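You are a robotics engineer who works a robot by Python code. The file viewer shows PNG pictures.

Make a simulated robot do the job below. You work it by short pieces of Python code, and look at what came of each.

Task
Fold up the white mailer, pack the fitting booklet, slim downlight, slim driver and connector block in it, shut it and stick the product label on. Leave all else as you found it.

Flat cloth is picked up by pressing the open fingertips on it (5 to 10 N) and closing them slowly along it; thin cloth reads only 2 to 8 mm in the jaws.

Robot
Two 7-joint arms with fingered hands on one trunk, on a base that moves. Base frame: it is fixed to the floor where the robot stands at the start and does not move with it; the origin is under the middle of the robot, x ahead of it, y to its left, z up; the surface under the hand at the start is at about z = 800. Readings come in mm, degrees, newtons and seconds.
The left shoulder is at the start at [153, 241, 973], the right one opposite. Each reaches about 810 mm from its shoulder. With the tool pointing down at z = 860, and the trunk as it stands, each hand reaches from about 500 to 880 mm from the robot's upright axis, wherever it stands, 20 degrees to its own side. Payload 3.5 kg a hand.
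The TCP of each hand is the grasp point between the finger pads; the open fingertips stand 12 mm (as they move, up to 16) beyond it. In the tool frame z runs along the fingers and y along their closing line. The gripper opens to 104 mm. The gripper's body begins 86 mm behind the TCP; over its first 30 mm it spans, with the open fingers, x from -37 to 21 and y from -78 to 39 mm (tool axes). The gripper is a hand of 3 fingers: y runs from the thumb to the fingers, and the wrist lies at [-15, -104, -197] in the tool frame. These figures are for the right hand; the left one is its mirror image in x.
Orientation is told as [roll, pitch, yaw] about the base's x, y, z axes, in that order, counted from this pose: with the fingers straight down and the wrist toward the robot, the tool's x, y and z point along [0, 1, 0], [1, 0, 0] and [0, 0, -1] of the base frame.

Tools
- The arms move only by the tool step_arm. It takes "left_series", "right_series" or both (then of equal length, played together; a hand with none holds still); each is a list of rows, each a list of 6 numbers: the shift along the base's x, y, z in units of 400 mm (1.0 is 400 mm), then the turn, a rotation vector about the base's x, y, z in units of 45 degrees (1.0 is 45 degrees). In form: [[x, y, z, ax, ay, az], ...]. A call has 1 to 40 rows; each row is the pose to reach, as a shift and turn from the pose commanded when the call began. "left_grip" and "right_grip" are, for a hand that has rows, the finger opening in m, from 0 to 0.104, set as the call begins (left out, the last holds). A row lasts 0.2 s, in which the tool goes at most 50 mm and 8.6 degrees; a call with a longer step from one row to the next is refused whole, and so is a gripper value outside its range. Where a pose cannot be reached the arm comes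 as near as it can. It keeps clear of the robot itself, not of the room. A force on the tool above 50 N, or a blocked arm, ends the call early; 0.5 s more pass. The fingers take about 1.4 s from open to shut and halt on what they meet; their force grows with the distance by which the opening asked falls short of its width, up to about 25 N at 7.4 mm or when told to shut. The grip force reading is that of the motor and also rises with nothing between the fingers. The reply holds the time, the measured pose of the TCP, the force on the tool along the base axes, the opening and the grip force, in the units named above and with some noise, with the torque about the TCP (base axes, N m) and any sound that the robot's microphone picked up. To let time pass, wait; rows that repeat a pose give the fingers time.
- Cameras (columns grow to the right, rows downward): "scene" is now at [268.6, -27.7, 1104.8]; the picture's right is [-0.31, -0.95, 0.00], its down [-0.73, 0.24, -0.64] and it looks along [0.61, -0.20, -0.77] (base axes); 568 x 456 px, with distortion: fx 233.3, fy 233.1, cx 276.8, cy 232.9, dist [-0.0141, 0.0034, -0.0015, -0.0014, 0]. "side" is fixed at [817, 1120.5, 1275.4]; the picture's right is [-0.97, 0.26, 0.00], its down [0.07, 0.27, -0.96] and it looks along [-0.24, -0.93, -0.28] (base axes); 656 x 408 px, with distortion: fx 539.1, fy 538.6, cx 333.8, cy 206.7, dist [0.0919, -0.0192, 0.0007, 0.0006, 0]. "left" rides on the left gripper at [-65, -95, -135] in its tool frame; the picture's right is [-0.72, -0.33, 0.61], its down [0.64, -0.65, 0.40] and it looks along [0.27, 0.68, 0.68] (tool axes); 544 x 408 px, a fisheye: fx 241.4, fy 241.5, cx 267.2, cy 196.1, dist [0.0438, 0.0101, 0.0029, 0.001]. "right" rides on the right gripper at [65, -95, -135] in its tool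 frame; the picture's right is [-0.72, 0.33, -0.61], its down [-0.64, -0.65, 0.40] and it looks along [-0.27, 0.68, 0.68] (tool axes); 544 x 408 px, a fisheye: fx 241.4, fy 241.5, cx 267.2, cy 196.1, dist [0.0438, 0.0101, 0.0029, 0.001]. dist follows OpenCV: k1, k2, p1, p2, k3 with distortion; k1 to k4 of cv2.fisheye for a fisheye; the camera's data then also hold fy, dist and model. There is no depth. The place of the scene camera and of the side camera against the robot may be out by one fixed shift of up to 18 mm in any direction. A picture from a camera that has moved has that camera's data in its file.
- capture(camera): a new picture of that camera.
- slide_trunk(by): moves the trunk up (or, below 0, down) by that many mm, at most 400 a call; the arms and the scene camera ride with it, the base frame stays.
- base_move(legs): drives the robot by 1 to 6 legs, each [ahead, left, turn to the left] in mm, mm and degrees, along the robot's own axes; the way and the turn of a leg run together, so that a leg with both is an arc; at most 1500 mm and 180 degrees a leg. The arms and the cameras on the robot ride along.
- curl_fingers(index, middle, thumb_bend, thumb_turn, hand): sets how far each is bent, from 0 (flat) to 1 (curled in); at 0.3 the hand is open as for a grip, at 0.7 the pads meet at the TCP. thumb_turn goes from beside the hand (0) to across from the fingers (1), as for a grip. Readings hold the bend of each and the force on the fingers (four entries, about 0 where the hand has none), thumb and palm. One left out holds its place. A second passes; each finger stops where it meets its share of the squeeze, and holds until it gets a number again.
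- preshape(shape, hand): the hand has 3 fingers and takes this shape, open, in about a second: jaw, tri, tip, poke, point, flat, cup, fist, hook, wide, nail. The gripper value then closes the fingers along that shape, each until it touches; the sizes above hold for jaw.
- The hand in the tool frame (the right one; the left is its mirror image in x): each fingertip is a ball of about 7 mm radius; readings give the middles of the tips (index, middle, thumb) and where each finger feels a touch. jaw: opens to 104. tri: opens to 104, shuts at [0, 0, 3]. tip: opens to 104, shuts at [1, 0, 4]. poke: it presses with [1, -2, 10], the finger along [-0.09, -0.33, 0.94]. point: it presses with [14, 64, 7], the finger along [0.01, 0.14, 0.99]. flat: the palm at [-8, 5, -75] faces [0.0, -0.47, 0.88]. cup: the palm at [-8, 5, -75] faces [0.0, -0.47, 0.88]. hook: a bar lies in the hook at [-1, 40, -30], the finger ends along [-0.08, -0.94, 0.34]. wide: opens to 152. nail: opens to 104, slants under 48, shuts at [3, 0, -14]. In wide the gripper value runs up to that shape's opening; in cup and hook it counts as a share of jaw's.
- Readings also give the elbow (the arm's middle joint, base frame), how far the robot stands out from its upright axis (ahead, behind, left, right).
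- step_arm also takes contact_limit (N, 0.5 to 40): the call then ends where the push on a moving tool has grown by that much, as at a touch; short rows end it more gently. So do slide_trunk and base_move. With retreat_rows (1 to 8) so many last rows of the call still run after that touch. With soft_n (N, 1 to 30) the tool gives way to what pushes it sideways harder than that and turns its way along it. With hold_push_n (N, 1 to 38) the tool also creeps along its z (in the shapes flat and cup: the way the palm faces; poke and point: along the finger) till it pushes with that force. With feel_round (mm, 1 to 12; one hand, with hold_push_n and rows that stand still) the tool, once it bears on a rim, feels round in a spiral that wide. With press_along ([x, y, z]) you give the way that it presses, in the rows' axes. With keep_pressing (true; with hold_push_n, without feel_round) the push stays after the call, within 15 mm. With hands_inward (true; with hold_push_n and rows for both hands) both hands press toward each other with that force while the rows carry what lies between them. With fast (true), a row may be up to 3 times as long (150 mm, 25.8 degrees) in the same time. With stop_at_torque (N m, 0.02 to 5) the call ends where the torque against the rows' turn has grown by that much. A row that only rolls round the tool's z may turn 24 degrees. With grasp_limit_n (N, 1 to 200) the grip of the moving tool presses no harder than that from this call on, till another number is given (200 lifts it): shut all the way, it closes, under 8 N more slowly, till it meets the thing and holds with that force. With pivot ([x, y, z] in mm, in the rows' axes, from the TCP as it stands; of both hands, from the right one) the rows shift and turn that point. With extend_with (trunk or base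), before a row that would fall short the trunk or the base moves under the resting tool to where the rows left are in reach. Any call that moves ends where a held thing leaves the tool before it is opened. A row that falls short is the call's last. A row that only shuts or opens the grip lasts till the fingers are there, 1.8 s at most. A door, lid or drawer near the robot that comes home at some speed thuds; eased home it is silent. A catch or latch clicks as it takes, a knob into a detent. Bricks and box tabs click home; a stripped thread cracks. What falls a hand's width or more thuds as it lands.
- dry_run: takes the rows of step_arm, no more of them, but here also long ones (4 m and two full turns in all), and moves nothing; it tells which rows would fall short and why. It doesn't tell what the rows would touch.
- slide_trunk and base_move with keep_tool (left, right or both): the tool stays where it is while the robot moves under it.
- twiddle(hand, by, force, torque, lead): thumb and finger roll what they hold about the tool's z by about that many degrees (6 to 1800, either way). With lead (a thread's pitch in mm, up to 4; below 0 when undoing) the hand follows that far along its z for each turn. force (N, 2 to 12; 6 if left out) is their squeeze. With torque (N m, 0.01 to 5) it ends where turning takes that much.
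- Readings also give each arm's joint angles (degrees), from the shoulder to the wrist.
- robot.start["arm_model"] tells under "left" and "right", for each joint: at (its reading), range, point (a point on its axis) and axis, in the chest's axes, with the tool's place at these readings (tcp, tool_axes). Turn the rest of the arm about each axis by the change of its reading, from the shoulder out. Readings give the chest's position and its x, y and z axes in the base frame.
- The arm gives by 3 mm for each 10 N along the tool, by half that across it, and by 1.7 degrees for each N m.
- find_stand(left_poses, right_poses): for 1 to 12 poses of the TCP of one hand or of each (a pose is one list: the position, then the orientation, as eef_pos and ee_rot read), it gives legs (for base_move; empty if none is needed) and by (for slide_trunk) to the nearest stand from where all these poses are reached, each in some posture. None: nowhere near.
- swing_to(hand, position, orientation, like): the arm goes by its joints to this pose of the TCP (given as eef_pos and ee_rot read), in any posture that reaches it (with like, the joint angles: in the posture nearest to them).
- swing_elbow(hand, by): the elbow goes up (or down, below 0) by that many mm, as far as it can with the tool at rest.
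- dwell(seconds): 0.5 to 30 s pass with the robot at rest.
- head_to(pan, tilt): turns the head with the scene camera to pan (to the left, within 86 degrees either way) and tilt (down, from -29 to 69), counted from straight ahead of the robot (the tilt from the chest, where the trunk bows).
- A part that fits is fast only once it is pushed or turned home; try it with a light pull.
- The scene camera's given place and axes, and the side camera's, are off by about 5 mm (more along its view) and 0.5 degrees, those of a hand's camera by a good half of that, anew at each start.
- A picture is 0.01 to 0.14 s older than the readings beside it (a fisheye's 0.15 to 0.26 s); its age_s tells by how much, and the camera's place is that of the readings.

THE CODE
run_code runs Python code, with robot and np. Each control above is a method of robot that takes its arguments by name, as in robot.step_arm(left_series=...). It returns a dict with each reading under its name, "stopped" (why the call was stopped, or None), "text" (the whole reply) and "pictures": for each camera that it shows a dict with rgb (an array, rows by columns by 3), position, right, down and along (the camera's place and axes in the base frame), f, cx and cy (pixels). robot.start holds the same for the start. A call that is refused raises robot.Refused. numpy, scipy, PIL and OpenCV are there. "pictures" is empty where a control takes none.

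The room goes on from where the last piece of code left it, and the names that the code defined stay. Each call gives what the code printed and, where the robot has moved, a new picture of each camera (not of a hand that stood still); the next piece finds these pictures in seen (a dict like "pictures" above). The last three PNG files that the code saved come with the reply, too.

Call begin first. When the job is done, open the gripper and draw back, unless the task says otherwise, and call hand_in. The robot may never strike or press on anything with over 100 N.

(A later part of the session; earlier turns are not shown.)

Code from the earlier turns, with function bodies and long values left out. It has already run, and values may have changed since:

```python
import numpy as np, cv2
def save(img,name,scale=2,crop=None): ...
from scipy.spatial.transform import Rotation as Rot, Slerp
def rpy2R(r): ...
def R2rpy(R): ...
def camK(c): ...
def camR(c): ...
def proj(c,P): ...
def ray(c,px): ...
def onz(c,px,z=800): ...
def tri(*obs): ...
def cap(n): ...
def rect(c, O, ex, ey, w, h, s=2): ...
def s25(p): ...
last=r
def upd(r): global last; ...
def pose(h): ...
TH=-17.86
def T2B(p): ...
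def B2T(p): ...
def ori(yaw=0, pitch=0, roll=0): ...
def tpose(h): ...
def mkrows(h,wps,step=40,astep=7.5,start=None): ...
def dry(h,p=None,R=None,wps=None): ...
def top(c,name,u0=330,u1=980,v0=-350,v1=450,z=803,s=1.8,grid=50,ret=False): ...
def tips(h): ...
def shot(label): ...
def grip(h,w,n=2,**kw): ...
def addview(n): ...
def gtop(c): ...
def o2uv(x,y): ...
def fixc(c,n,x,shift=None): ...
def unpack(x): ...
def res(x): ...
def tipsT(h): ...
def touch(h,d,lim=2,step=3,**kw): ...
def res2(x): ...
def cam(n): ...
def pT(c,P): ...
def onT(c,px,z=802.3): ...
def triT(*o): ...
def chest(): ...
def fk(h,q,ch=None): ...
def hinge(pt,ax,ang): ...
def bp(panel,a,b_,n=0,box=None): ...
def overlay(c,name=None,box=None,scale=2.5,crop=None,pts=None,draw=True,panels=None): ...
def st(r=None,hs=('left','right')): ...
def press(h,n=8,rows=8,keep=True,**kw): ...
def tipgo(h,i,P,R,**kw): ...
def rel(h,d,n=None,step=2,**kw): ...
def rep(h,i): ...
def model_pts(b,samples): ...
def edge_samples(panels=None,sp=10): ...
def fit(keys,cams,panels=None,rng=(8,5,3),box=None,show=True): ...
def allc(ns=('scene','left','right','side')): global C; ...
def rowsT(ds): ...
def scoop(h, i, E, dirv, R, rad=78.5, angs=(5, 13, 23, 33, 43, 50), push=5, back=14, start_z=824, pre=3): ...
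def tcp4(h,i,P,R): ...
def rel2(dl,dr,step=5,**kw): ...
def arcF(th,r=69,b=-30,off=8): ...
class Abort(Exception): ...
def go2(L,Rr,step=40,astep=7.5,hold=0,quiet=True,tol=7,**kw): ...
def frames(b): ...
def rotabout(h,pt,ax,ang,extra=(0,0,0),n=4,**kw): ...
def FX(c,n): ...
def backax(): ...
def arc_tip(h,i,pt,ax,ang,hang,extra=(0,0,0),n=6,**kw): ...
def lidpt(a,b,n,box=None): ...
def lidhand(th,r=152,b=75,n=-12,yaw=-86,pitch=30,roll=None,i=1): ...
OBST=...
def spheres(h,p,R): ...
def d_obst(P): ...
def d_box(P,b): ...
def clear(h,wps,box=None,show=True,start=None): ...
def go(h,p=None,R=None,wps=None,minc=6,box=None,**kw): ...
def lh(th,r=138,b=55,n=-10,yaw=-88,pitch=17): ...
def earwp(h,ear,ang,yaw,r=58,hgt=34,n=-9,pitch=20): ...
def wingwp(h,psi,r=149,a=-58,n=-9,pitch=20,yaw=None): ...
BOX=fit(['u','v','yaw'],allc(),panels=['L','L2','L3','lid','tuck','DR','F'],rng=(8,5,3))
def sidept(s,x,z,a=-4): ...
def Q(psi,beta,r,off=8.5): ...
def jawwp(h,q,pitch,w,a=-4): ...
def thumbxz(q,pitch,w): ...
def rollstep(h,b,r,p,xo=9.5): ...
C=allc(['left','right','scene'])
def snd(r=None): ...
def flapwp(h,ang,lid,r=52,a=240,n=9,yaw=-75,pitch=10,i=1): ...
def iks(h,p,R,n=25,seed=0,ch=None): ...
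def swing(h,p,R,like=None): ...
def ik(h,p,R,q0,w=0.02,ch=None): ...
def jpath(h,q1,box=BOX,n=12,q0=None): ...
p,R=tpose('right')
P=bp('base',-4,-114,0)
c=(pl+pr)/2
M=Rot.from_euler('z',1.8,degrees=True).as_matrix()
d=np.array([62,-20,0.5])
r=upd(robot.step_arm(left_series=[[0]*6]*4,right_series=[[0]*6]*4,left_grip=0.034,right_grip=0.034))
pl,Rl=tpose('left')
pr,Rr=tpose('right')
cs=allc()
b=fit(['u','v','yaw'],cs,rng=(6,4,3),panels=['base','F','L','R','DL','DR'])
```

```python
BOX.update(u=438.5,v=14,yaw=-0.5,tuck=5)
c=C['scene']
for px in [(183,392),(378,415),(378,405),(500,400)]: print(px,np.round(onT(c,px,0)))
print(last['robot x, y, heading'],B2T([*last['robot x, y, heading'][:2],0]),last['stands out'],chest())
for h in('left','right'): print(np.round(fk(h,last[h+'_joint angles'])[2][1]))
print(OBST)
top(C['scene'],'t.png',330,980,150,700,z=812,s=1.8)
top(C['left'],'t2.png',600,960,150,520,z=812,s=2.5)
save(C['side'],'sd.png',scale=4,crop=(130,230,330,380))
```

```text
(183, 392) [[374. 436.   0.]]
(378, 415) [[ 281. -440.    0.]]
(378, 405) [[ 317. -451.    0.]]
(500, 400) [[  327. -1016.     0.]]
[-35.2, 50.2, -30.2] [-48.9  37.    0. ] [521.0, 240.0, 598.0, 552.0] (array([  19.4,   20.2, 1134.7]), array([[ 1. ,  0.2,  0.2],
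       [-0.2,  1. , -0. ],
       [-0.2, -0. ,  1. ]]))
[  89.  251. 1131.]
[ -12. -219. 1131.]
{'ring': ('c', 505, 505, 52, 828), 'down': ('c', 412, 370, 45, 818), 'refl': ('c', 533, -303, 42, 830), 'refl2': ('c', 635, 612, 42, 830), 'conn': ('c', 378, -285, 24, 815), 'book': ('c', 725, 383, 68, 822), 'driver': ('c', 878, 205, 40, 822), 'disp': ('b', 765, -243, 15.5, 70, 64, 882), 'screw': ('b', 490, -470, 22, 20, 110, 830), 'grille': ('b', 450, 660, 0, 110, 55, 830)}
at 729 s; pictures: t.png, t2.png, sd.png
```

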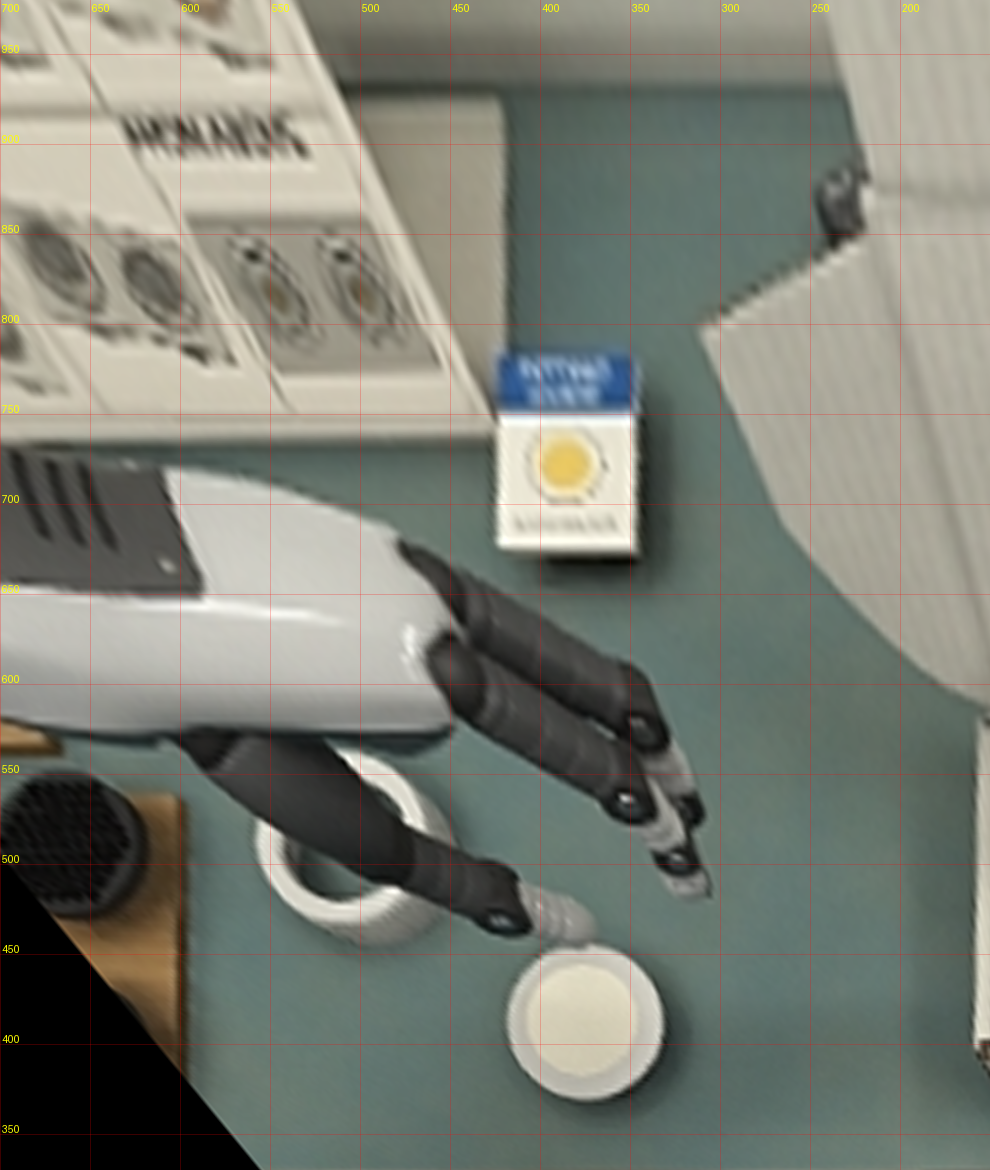

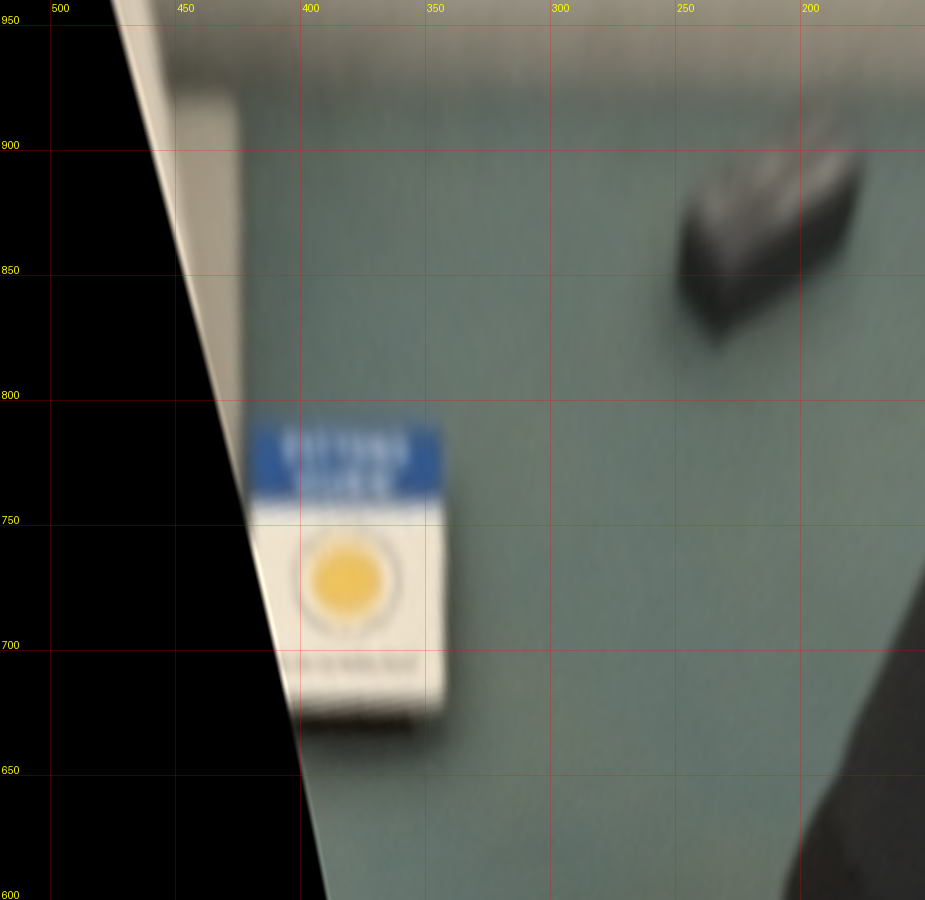

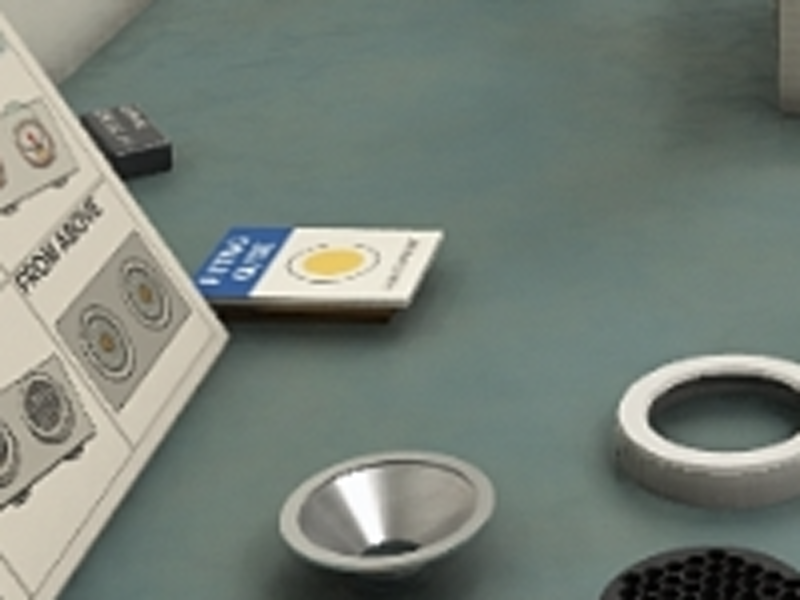

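```python
def rpose():
    x,y,hd=last['robot x, y, heading']; p=B2T([x,y,0]); return float(p[0]),float(p[1]),hd-TH
def drive(u,v,hd=None,**kw):
    u0,v0,h0=rpose(); a=np.radians(h0); d=np.array([u-u0,v-v0])
    legs=[[float(d@[np.cos(a),np.sin(a)]),float(d@[-np.sin(a),np.cos(a)]),0.]] if np.linalg.norm(d)>2 else []
    if hd is not None and abs(hd-h0)>0.5: legs.append([0.,0.,float(hd-h0)])
    r=upd(robot.base_move(legs=legs,**kw)); print('robot',np.round(rpose(),1)); st(r); return r
go('right',[235,-390,1000],ori(45,10),step=30,box=BOX)
go('left',[370,270,1000],ori(-70,10),step=30,box=BOX,grip=100)
drive(80,150)
upd(robot.head_to(pan=15,tilt=42))
cs=allc(); overlay(C['scene'],'s.png',box=BOX,scale=2);
```

```text
robot [ 80.5 145.2 -11.9]
L [497.8 382.5 999.3] z [0.06, -0.16, -0.99] y [0.34, -0.92, 0.17] F [ 0.   0.2 -0.1] w 98.0 ff [0.0, 0.1, 0.0, 0.0, 0.1, 0.1] elb [272, 639, 1019] q [-2, 65, 41, 131, 108, -83, -25]
R [ 358.6 -278.3  997.6] z [0.12, 0.13, -0.98] y [0.7, 0.7, 0.18] F [-0.5  0.   0.7] w 33.2 ff [0.0, 0.0, 0.1, 0.0, 0.0, 0.1] elb [-6, -384, 1154] q [89, 107, -72, 124, 130, -59, -48]
at 735 s; pictures: scene, right, left, side, s.png
```

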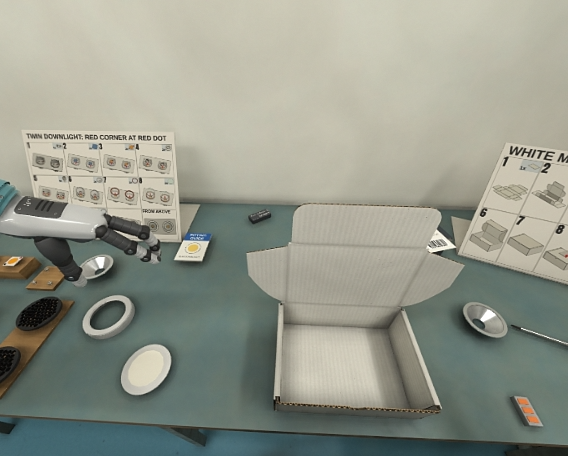

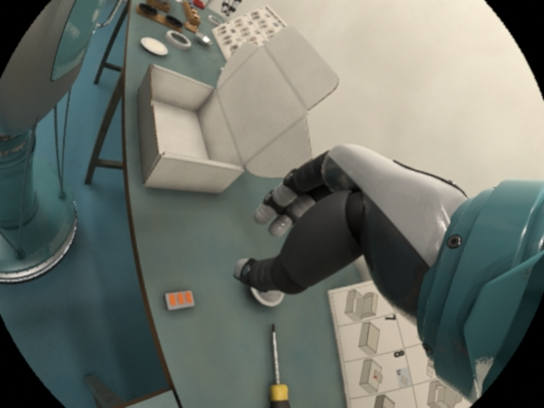

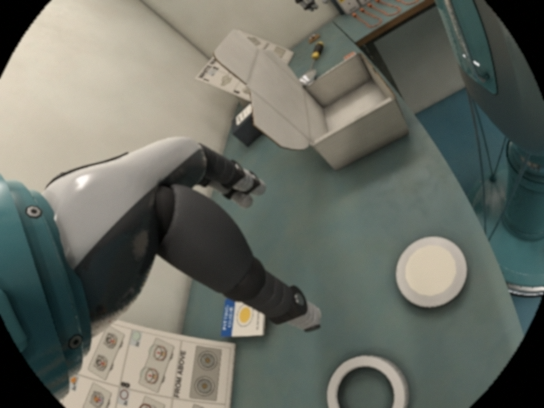

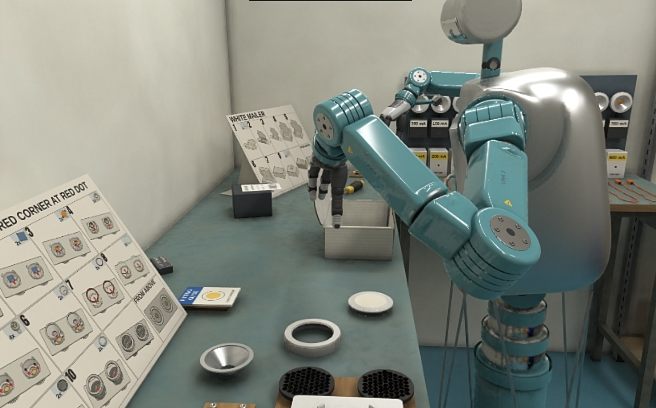

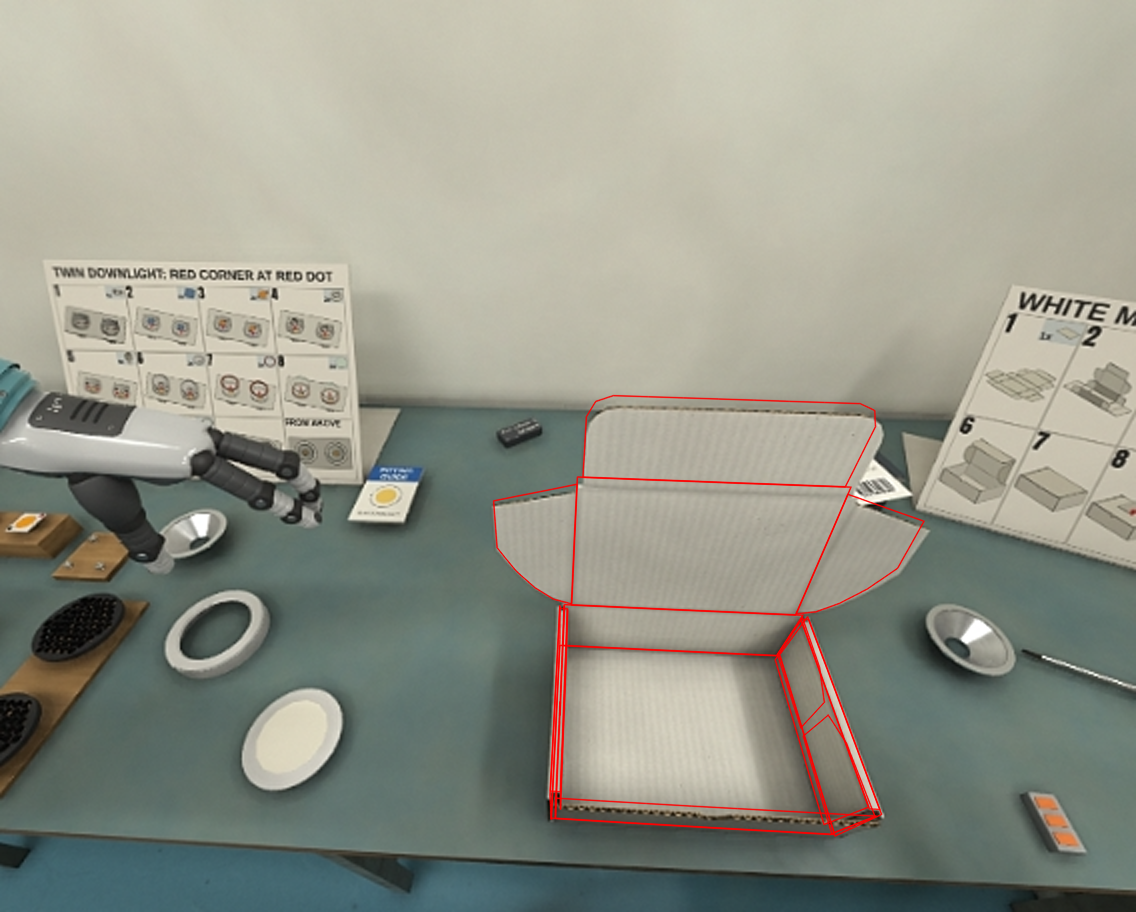

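```python
BOX.update(tuck=11)
go('left',wps=[([600,385,960],ori(-82,5)),([690,383,905],ori(-90,0))],step=25,box=BOX,grip=100,quiet=False)
cs=allc(); 
top(C['left'],'t2.png',640,820,310,470,z=813,s=6,grid=10)
top(C['scene'],'t.png',640,820,310,470,z=813,s=6,grid=10)
top(C['side'],'t3.png',640,820,310,470,z=813,s=6,grid=10)
```

```text
L [687.3 382.6 904.1] z [-0.0, -0.0, -1.0] y [-0.0, -1.0, 0.0] F [ 0.2 -0.8 -0.7] w 98.0 ff [0.0, 0.1, 0.1, 0.1, 0.1, 0.0] elb [448, 548, 1195] q [-54, 127, 40, 72, 156, -61, -89]
at 738 s; pictures: scene, left, side, t2.png, t.png, t3.png
```

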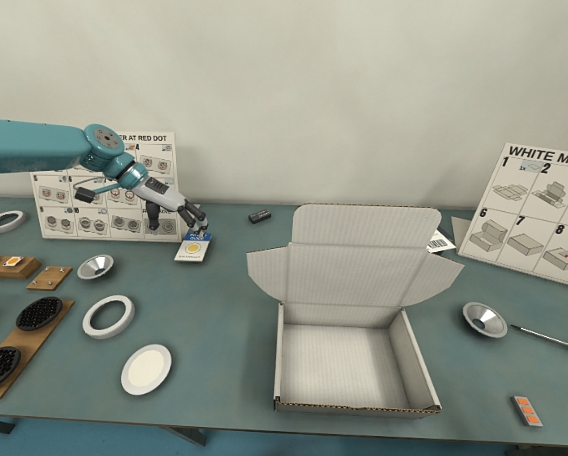

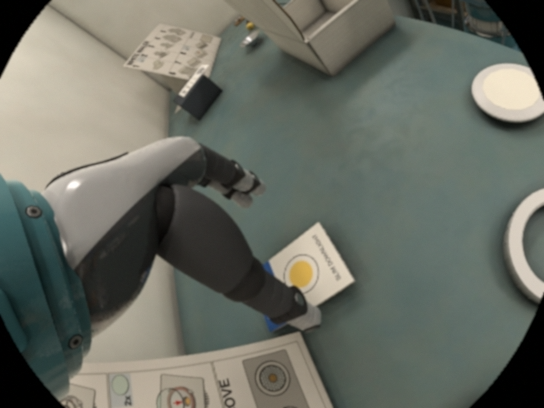

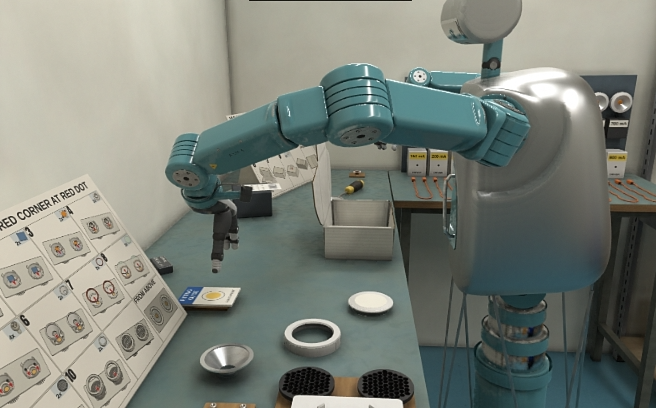

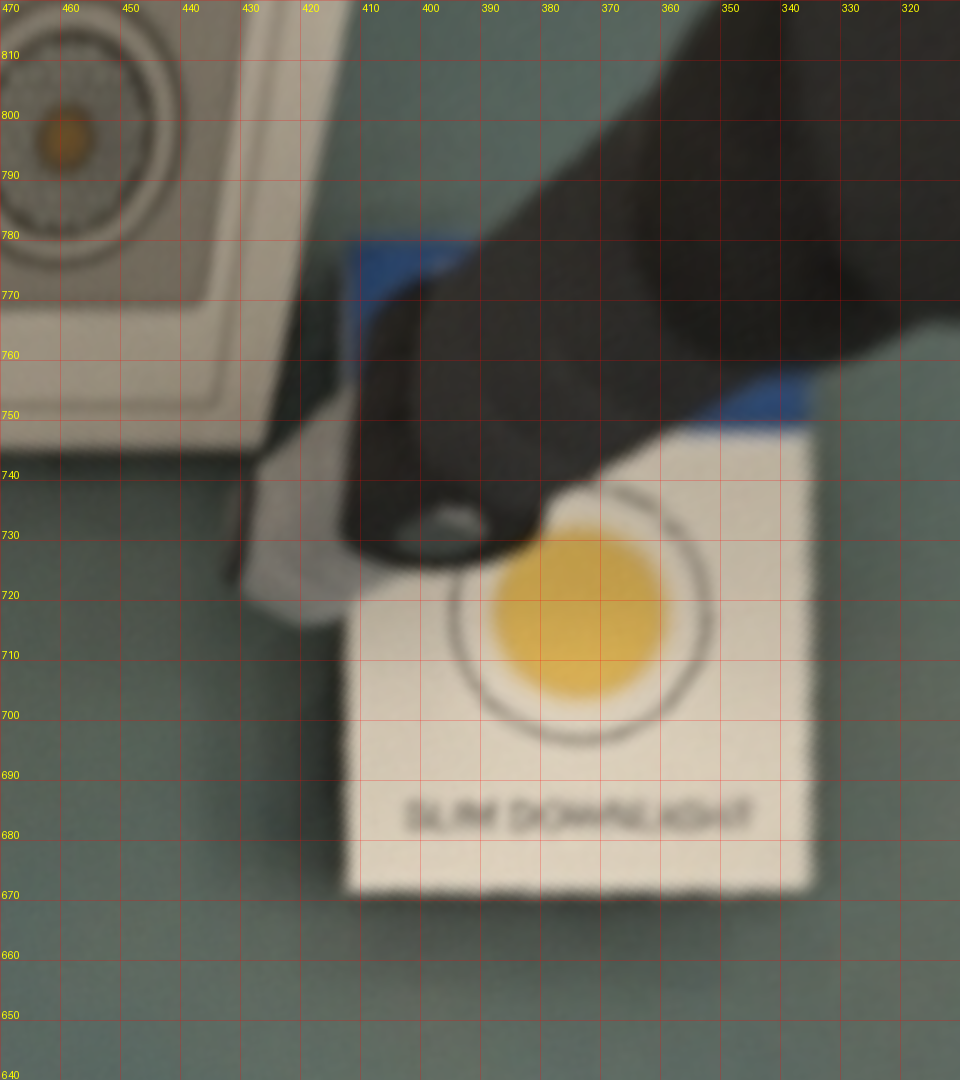

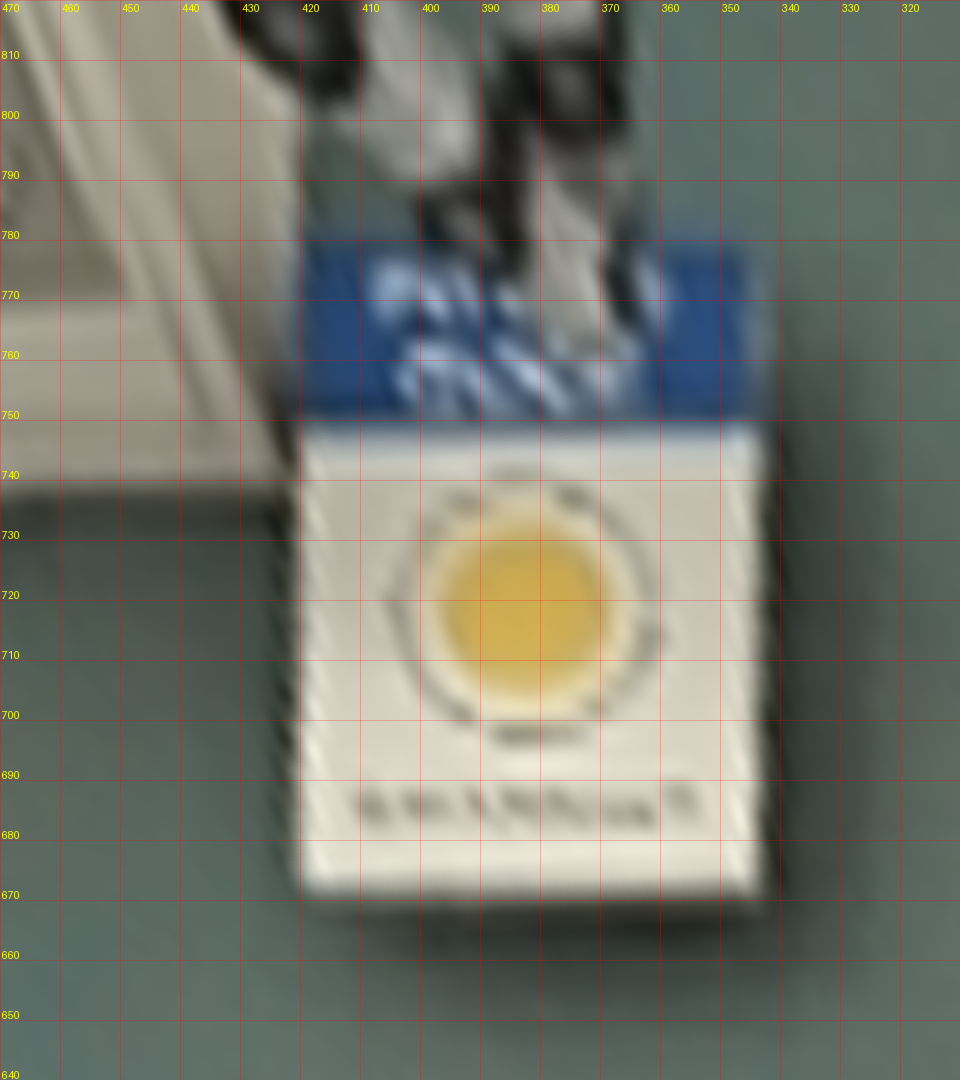

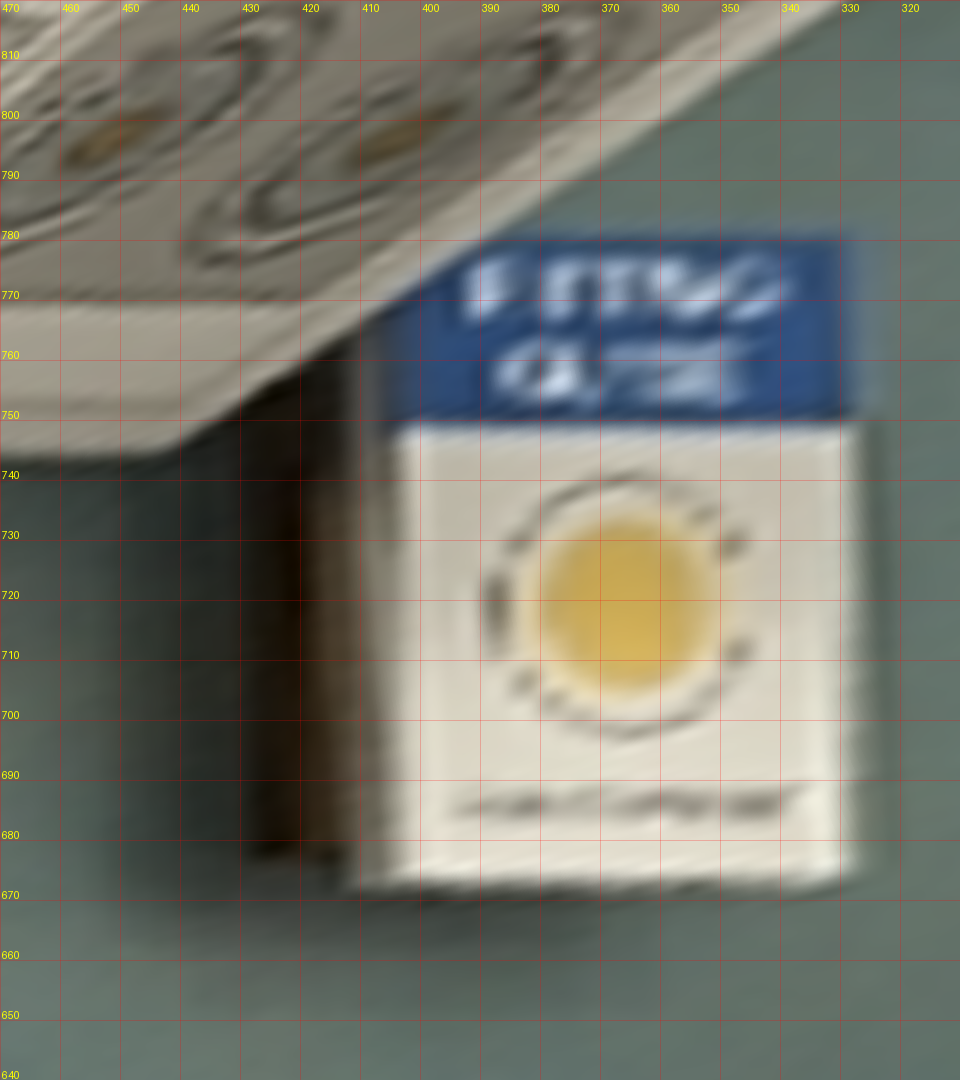

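```python
bk=OBST.pop('book')
go('left',wps=[([717,377,860],ori(-90,0))],step=15,box=BOX,quiet=False)
go('left',wps=[([717,377,816],ori(-90,0))],step=5,box=BOX,contact_limit=3,quiet=False)
print(np.round(tipsT('left'),1))
cs=allc(); 
top(C['left'],'t2.png',640,820,310,470,z=817.5,s=6,grid=10)
save(C['side'],'sd.png',scale=5,crop=(150,230,290,340))
```

```text
L [720.6 374.4 860. ] z [0.0, -0.0, -1.0] y [-0.0, -1.0, 0.0] F [ 0.  -0.1  0.6] w 98.0 ff [0.0, 0.1, 0.0, 0.1, 0.1, 0.0] elb [477, 516, 1160] q [-67, 134, 45, 57, 160, -63, -95]
Traceback (most recent call last):
  File "code117", line 3, in <module>
    go('left',wps=[([717,377,816],ori(-90,0))],step=5,box=BOX,contact_limit=3,quiet=False)
    ~~^^^^^^^^^^^^^^^^^^^^^^^^^^^^^^^^^^^^^^^^^^^^^^^^^^^^^^^^^^^^^^^^^^^^^^^^^^^^^^^^^^^^
  File "code59", line 50, in go
    return _go(h,wps=wps,**kw)
  File "code30", line 10, in go
    if 'every row is in reach' not in d: raise Abort(d)
                                         ^^^^^^^^^^^^^^
Abort: left hand would fall short: row 4, 5, 6, 7, 8, 9 (row 4: joint 1, 5 at its end (1 is at the shoulder); short by 6.0 mm and 0.0 degrees; another posture of the arm reaches the last pose; with extend_with the robot looks for a place from which the rows are in reach)
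left fingertips at the last pose, as now bent (base frame): [[774.0, 89.0, 814.0], [790.0, 84.0, 813.0], [815.0, 197.0, 815.0]]
at 739 s; pictures: scene, left, side
```

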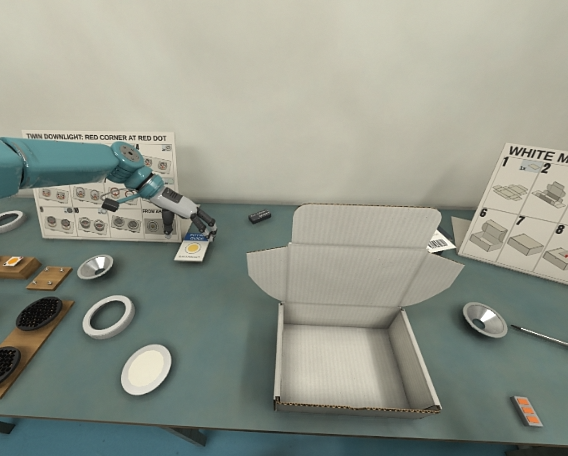

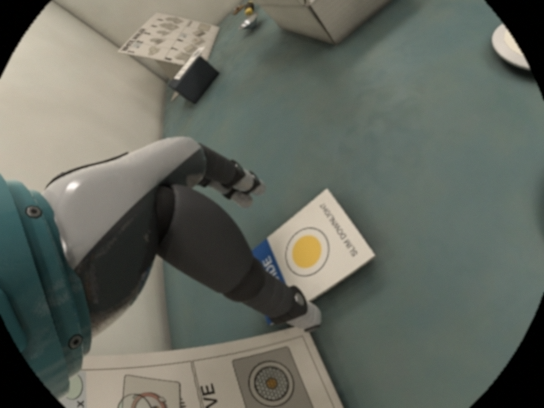

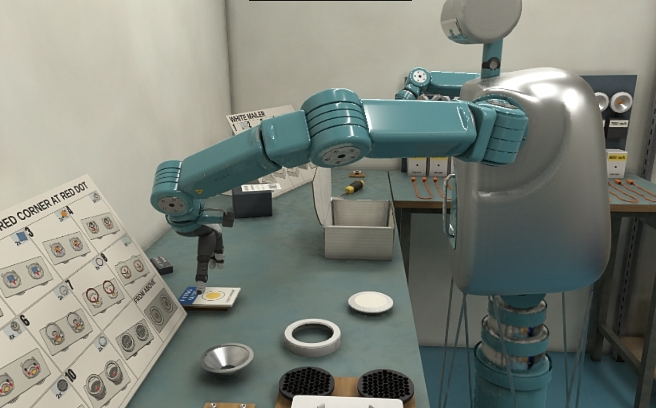

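```python
go('left',wps=[([690,383,905],ori(-90,0)),([620,385,990],ori(-85,0))],step=25,box=BOX,quiet=False)
G=([717,377,815],ori(-90,0))
for o in iks('left',np.array(G[0],float),G[1],n=30)[:12]: print(o)
q,e,m,el=ik('left',np.array([620,385,990.]),ori(-85,0),[75,45,-80,75,110,-75,-55]); print(np.round(q),e,m,el)
for o in jpath('left',q,n=10): print('   ',o)
```

```text
L [619.5 388.1 990.8] z [0.0, 0.0, -1.0] y [0.09, -1.0, -0.0] F [ 0.5 -0.4  0.1] w 98.0 ff [0.0, 0.0, 0.0, 0.1, 0.0, 0.0] elb [371, 608, 1221] q [-28, 113, 34, 96, 141, -62, -66]
(47, [88, 50, -93, 54, -51, 68, 94], [466, 529, 1084])
(46, [88, 50, -91, 54, -52, 69, 94], [465, 529, 1082])
(45, [85, 50, -85, 54, -56, 70, 95], [463, 529, 1074])
(37, [74, 48, -61, 54, -72, 78, 99], [457, 524, 1043])
(37, [73, 47, -60, 54, -74, 78, 99], [457, 524, 1041])
(33, [69, 45, -49, 54, -81, 82, 100], [455, 517, 1027])
(26, [63, 40, -31, 54, 85, -89, -80], [453, 502, 1004])
(22, [61, 37, -24, 54, 79, -93, -80], [453, 493, 995])
(19, [97, 0, 111, 54, 108, 96, 46], [514, 330, 1101])
(18, [96, 0, 109, 54, 110, 97, 46], [514, 328, 1097])
(18, [96, 0, 109, 54, -70, -97, -134], [514, 328, 1096])
(18, [59, 34, -15, 54, 71, -97, -81], [454, 479, 984])
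[ 90.  73. -66.  95. 116. -80. -50.] 0.018475129324150175 35.0562686707197 [ 384.8  616.3 1122. ]
    ([620, 388, 991], 191, ('palm2', 'box.DL'), 196)
    ([617, 429, 999], 190, ('palm2', 'boardL'), 214)
    ([610, 460, 1002], 184, ('palm2', 'boardL'), 221)
    ([603, 479, 998], 177, ('palm2', 'boardL'), 225)
    ([598, 487, 991], 168, ('palm2', 'boardL'), 226)
    ([596, 483, 982], 159, ('palm2', 'boardL'), 223)
    ([597, 470, 975], 154, ('palm2', 'ring'), 218)
    ([601, 451, 971], 154, ('palm2', 'boardL'), 212)
    ([606, 428, 972], 163, ('palm2', 'boardL'), 208)
    ([613, 405, 979], 178, ('palm2', 'boardL'), 207)
    ([620, 385, 990], 190, ('palm2', 'box.DL'), 193)
at 741 s; pictures: scene, left, side
```

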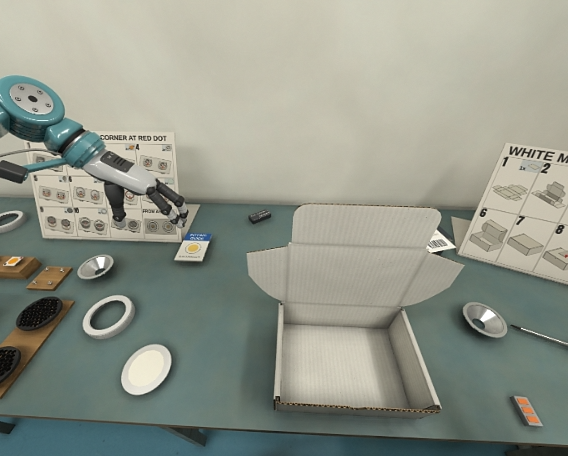

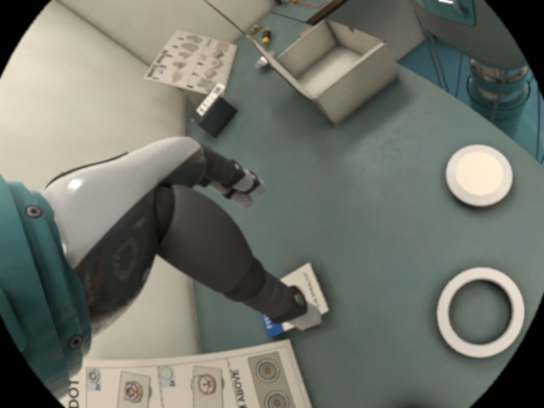

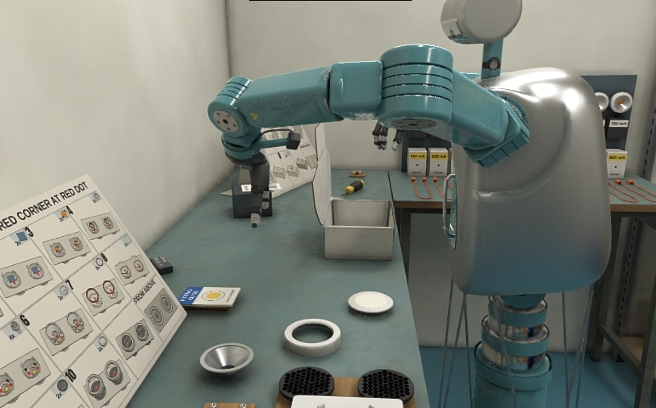

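```python
swing('left',np.array([620,385,990.]),ori(-85,0),q)
go('left',wps=[([690,381,905],ori(-90,0)),([717,377,860],ori(-90,0))],step=20,box=BOX,quiet=False)
go('left',wps=[([717,377,816],ori(-90,0))],step=5,box=BOX,contact_limit=3,quiet=False)
print(np.round(tipsT('left'),1))
cs=allc(); 
top(C['left'],'t2.png',640,820,310,470,z=817.5,s=6,grid=10)
save(C['side'],'sd.png',scale=5,crop=(150,230,290,340))
```

```text
L [620.1 385.  989.6] z [-0.0, -0.0, -1.0] y [0.09, -1.0, 0.0] F [-0.5 -0.2 -0.9] w 98.0 ff [0.0, 0.0, 0.0, 0.1, 0.1, 0.0] elb [388, 615, 1114] q [85, 72, -59, 96, 115, -82, -50]
L [718.  378.3 858.1] z [0.0, 0.0, -1.0] y [-0.0, -1.0, -0.0] F [1.1 0.2 0.7] w 98.0 ff [0.1, 0.0, 0.0, 0.0, 0.0, 0.0] elb [456, 536, 1065] q [80, 51, -65, 58, 110, -80, -77]
L [715.4 375.7 817.7] z [0.0, 0.0, -1.0] y [-0.0, -1.0, -0.0] F [ 0.  -0.1 -0.8] w 98.0 ff [0.1, 0.0, 0.0, 0.0, 0.0, 0.1] elb [459, 528, 1049] q [76, 49, -67, 55, 111, -76, -81]
[[709.3 319.1 814.4]
 [727.1 318.9 813.2]
 [715.4 433.9 816. ]]
at 750 s; pictures: scene, left, side, t2.png, sd.png
```

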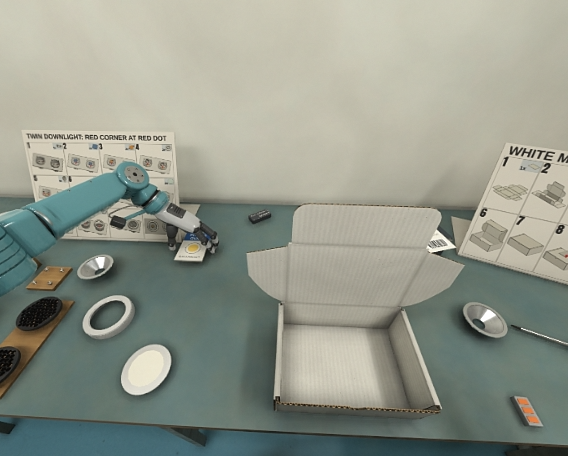

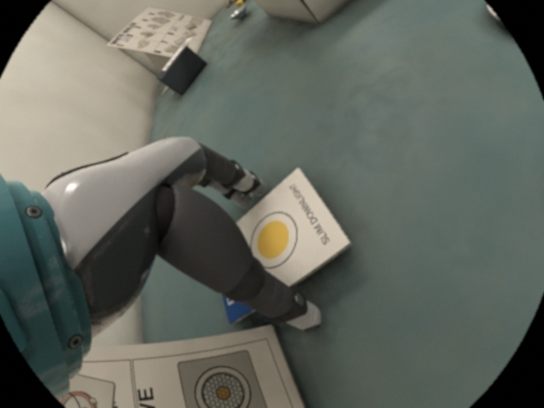

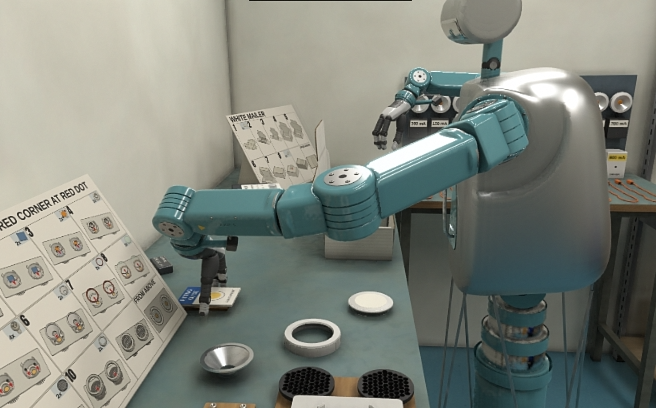

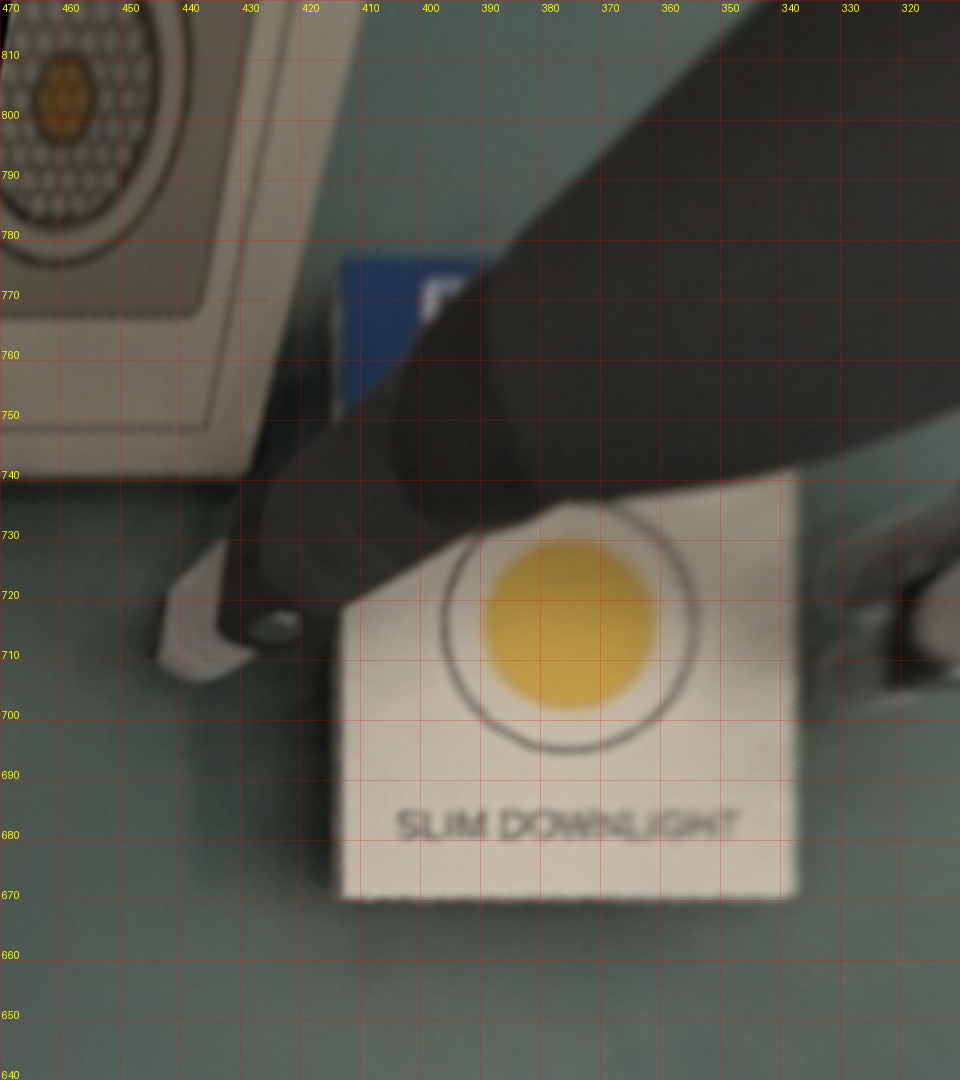

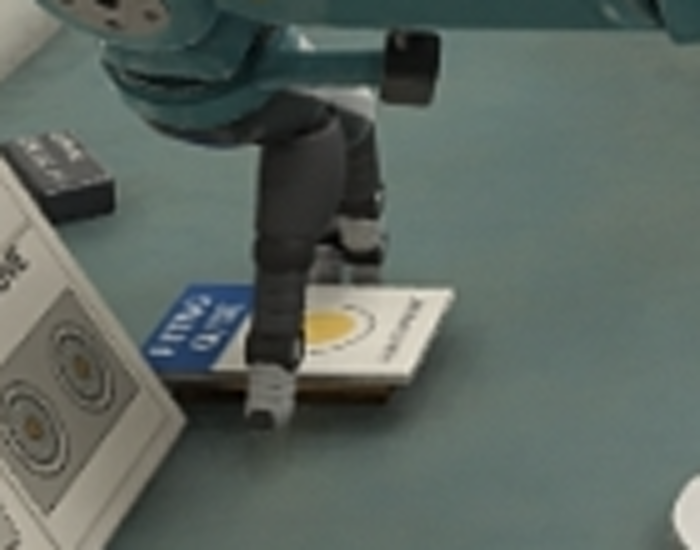

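```python
r=rel('left',[5,-0.5,-3],n=3,contact_limit=3); st(r,('left',))
r=grip('left',0,6,grasp_limit_n=10); st(r,('left',)); print(r['left_touch'],tips('left'))
r=rel('left',[-2,-2,25],n=5); st(r,('left',)); print(r['left_touch'])
cs=allc(); save(C['side'],'sd.png',scale=5,crop=(150,230,290,340))
```

```text
L [722.2 375.5 813.9] z [0.0, 0.0, -1.0] y [0.0, -1.0, -0.0] F [-0.6 -1.   0. ] w 98.0 ff [0.0, 0.1, 0.0, 0.0, 0.1, 0.0] elb [464, 522, 1052] q [76, 48, -67, 52, 111, -76, -82]
L [722.2 375.8 814.2] z [0.01, 0.0, -1.0] y [-0.0, -1.0, -0.0] F [-0.5  0.3 -0.7] w 59.5 ff [8.4, 1.0, 0.1, 0.0, 9.4, 0.0] elb [461, 523, 1047] q [76, 48, -67, 53, 111, -76, -82]
[[-7.3, 40.0, -9.0], [10.5, 40.9, -11.0], [-0.1, -34.0, -2.9]] [[ -6.3  39.7   3.8]
 [ 11.7  34.4   2.5]
 [  0.2 -37.8   3.1]]
L [720.4 372.9 840.5] z [-0.0, 0.0, -1.0] y [-0.0, -1.0, -0.0] F [ 0.2 -0.  -0.6] w 58.8 ff [8.6, 1.2, 0.0, 0.0, 10.0, 0.0] elb [464, 527, 1058] q [78, 49, -66, 56, 110, -78, -78]
[[-6.7, 39.8, -9.8], [10.8, 40.4, -11.3], [-1.7, -34.0, -3.4]]
at 755 s; pictures: scene, left, side, sd.png
```

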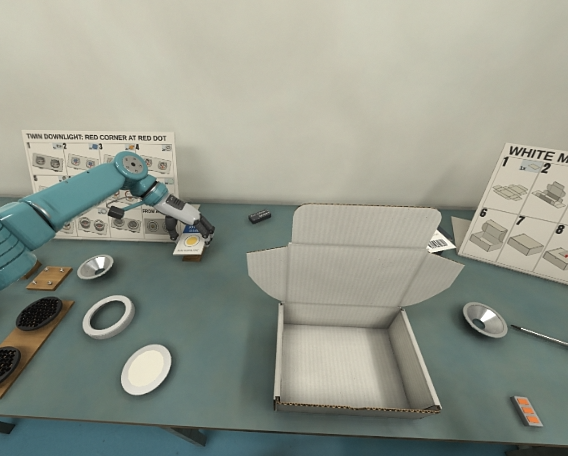

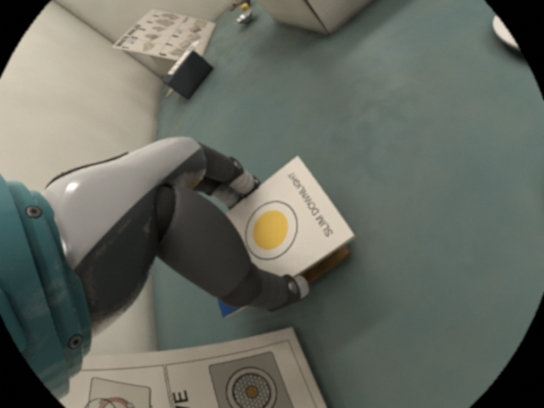

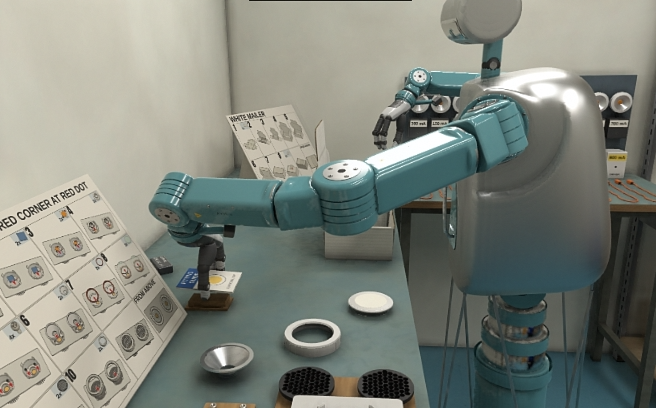

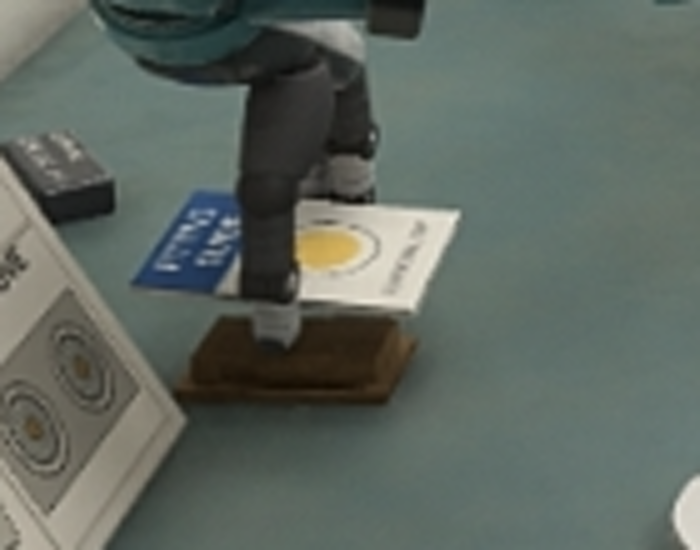

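```python
OBST['riser']=('b',724,376,0,50,30,816)
P=bp('base',8,32,0); Rb=ori(BOX['yaw']-90,0)
go('left',wps=[([690,370,925],ori(-90,0)),([470,330,935],Rb),([P[0]-5,P[1]+100,935],Rb),([P[0],P[1],930],Rb)],step=22,box=BOX,quiet=False)
cs=allc(); 
top(C['scene'],'t.png',330,560,-130,170,z=933,s=3.5,grid=20)
overlay(C['left'],'l.png',box=BOX,scale=2);
```

```text
L [444.7  46.4 929.2] z [0.0, -0.0, -1.0] y [-0.01, -1.0, 0.0] F [ 0.6  1.  -0.8] w 58.6 ff [8.4, 1.1, 0.0, 0.0, 9.5, 0.1] elb [506, 419, 1063] q [86, 27, -75, 124, 72, -68, 16]
at 761 s; pictures: scene, left, side, t.png, l.png
```

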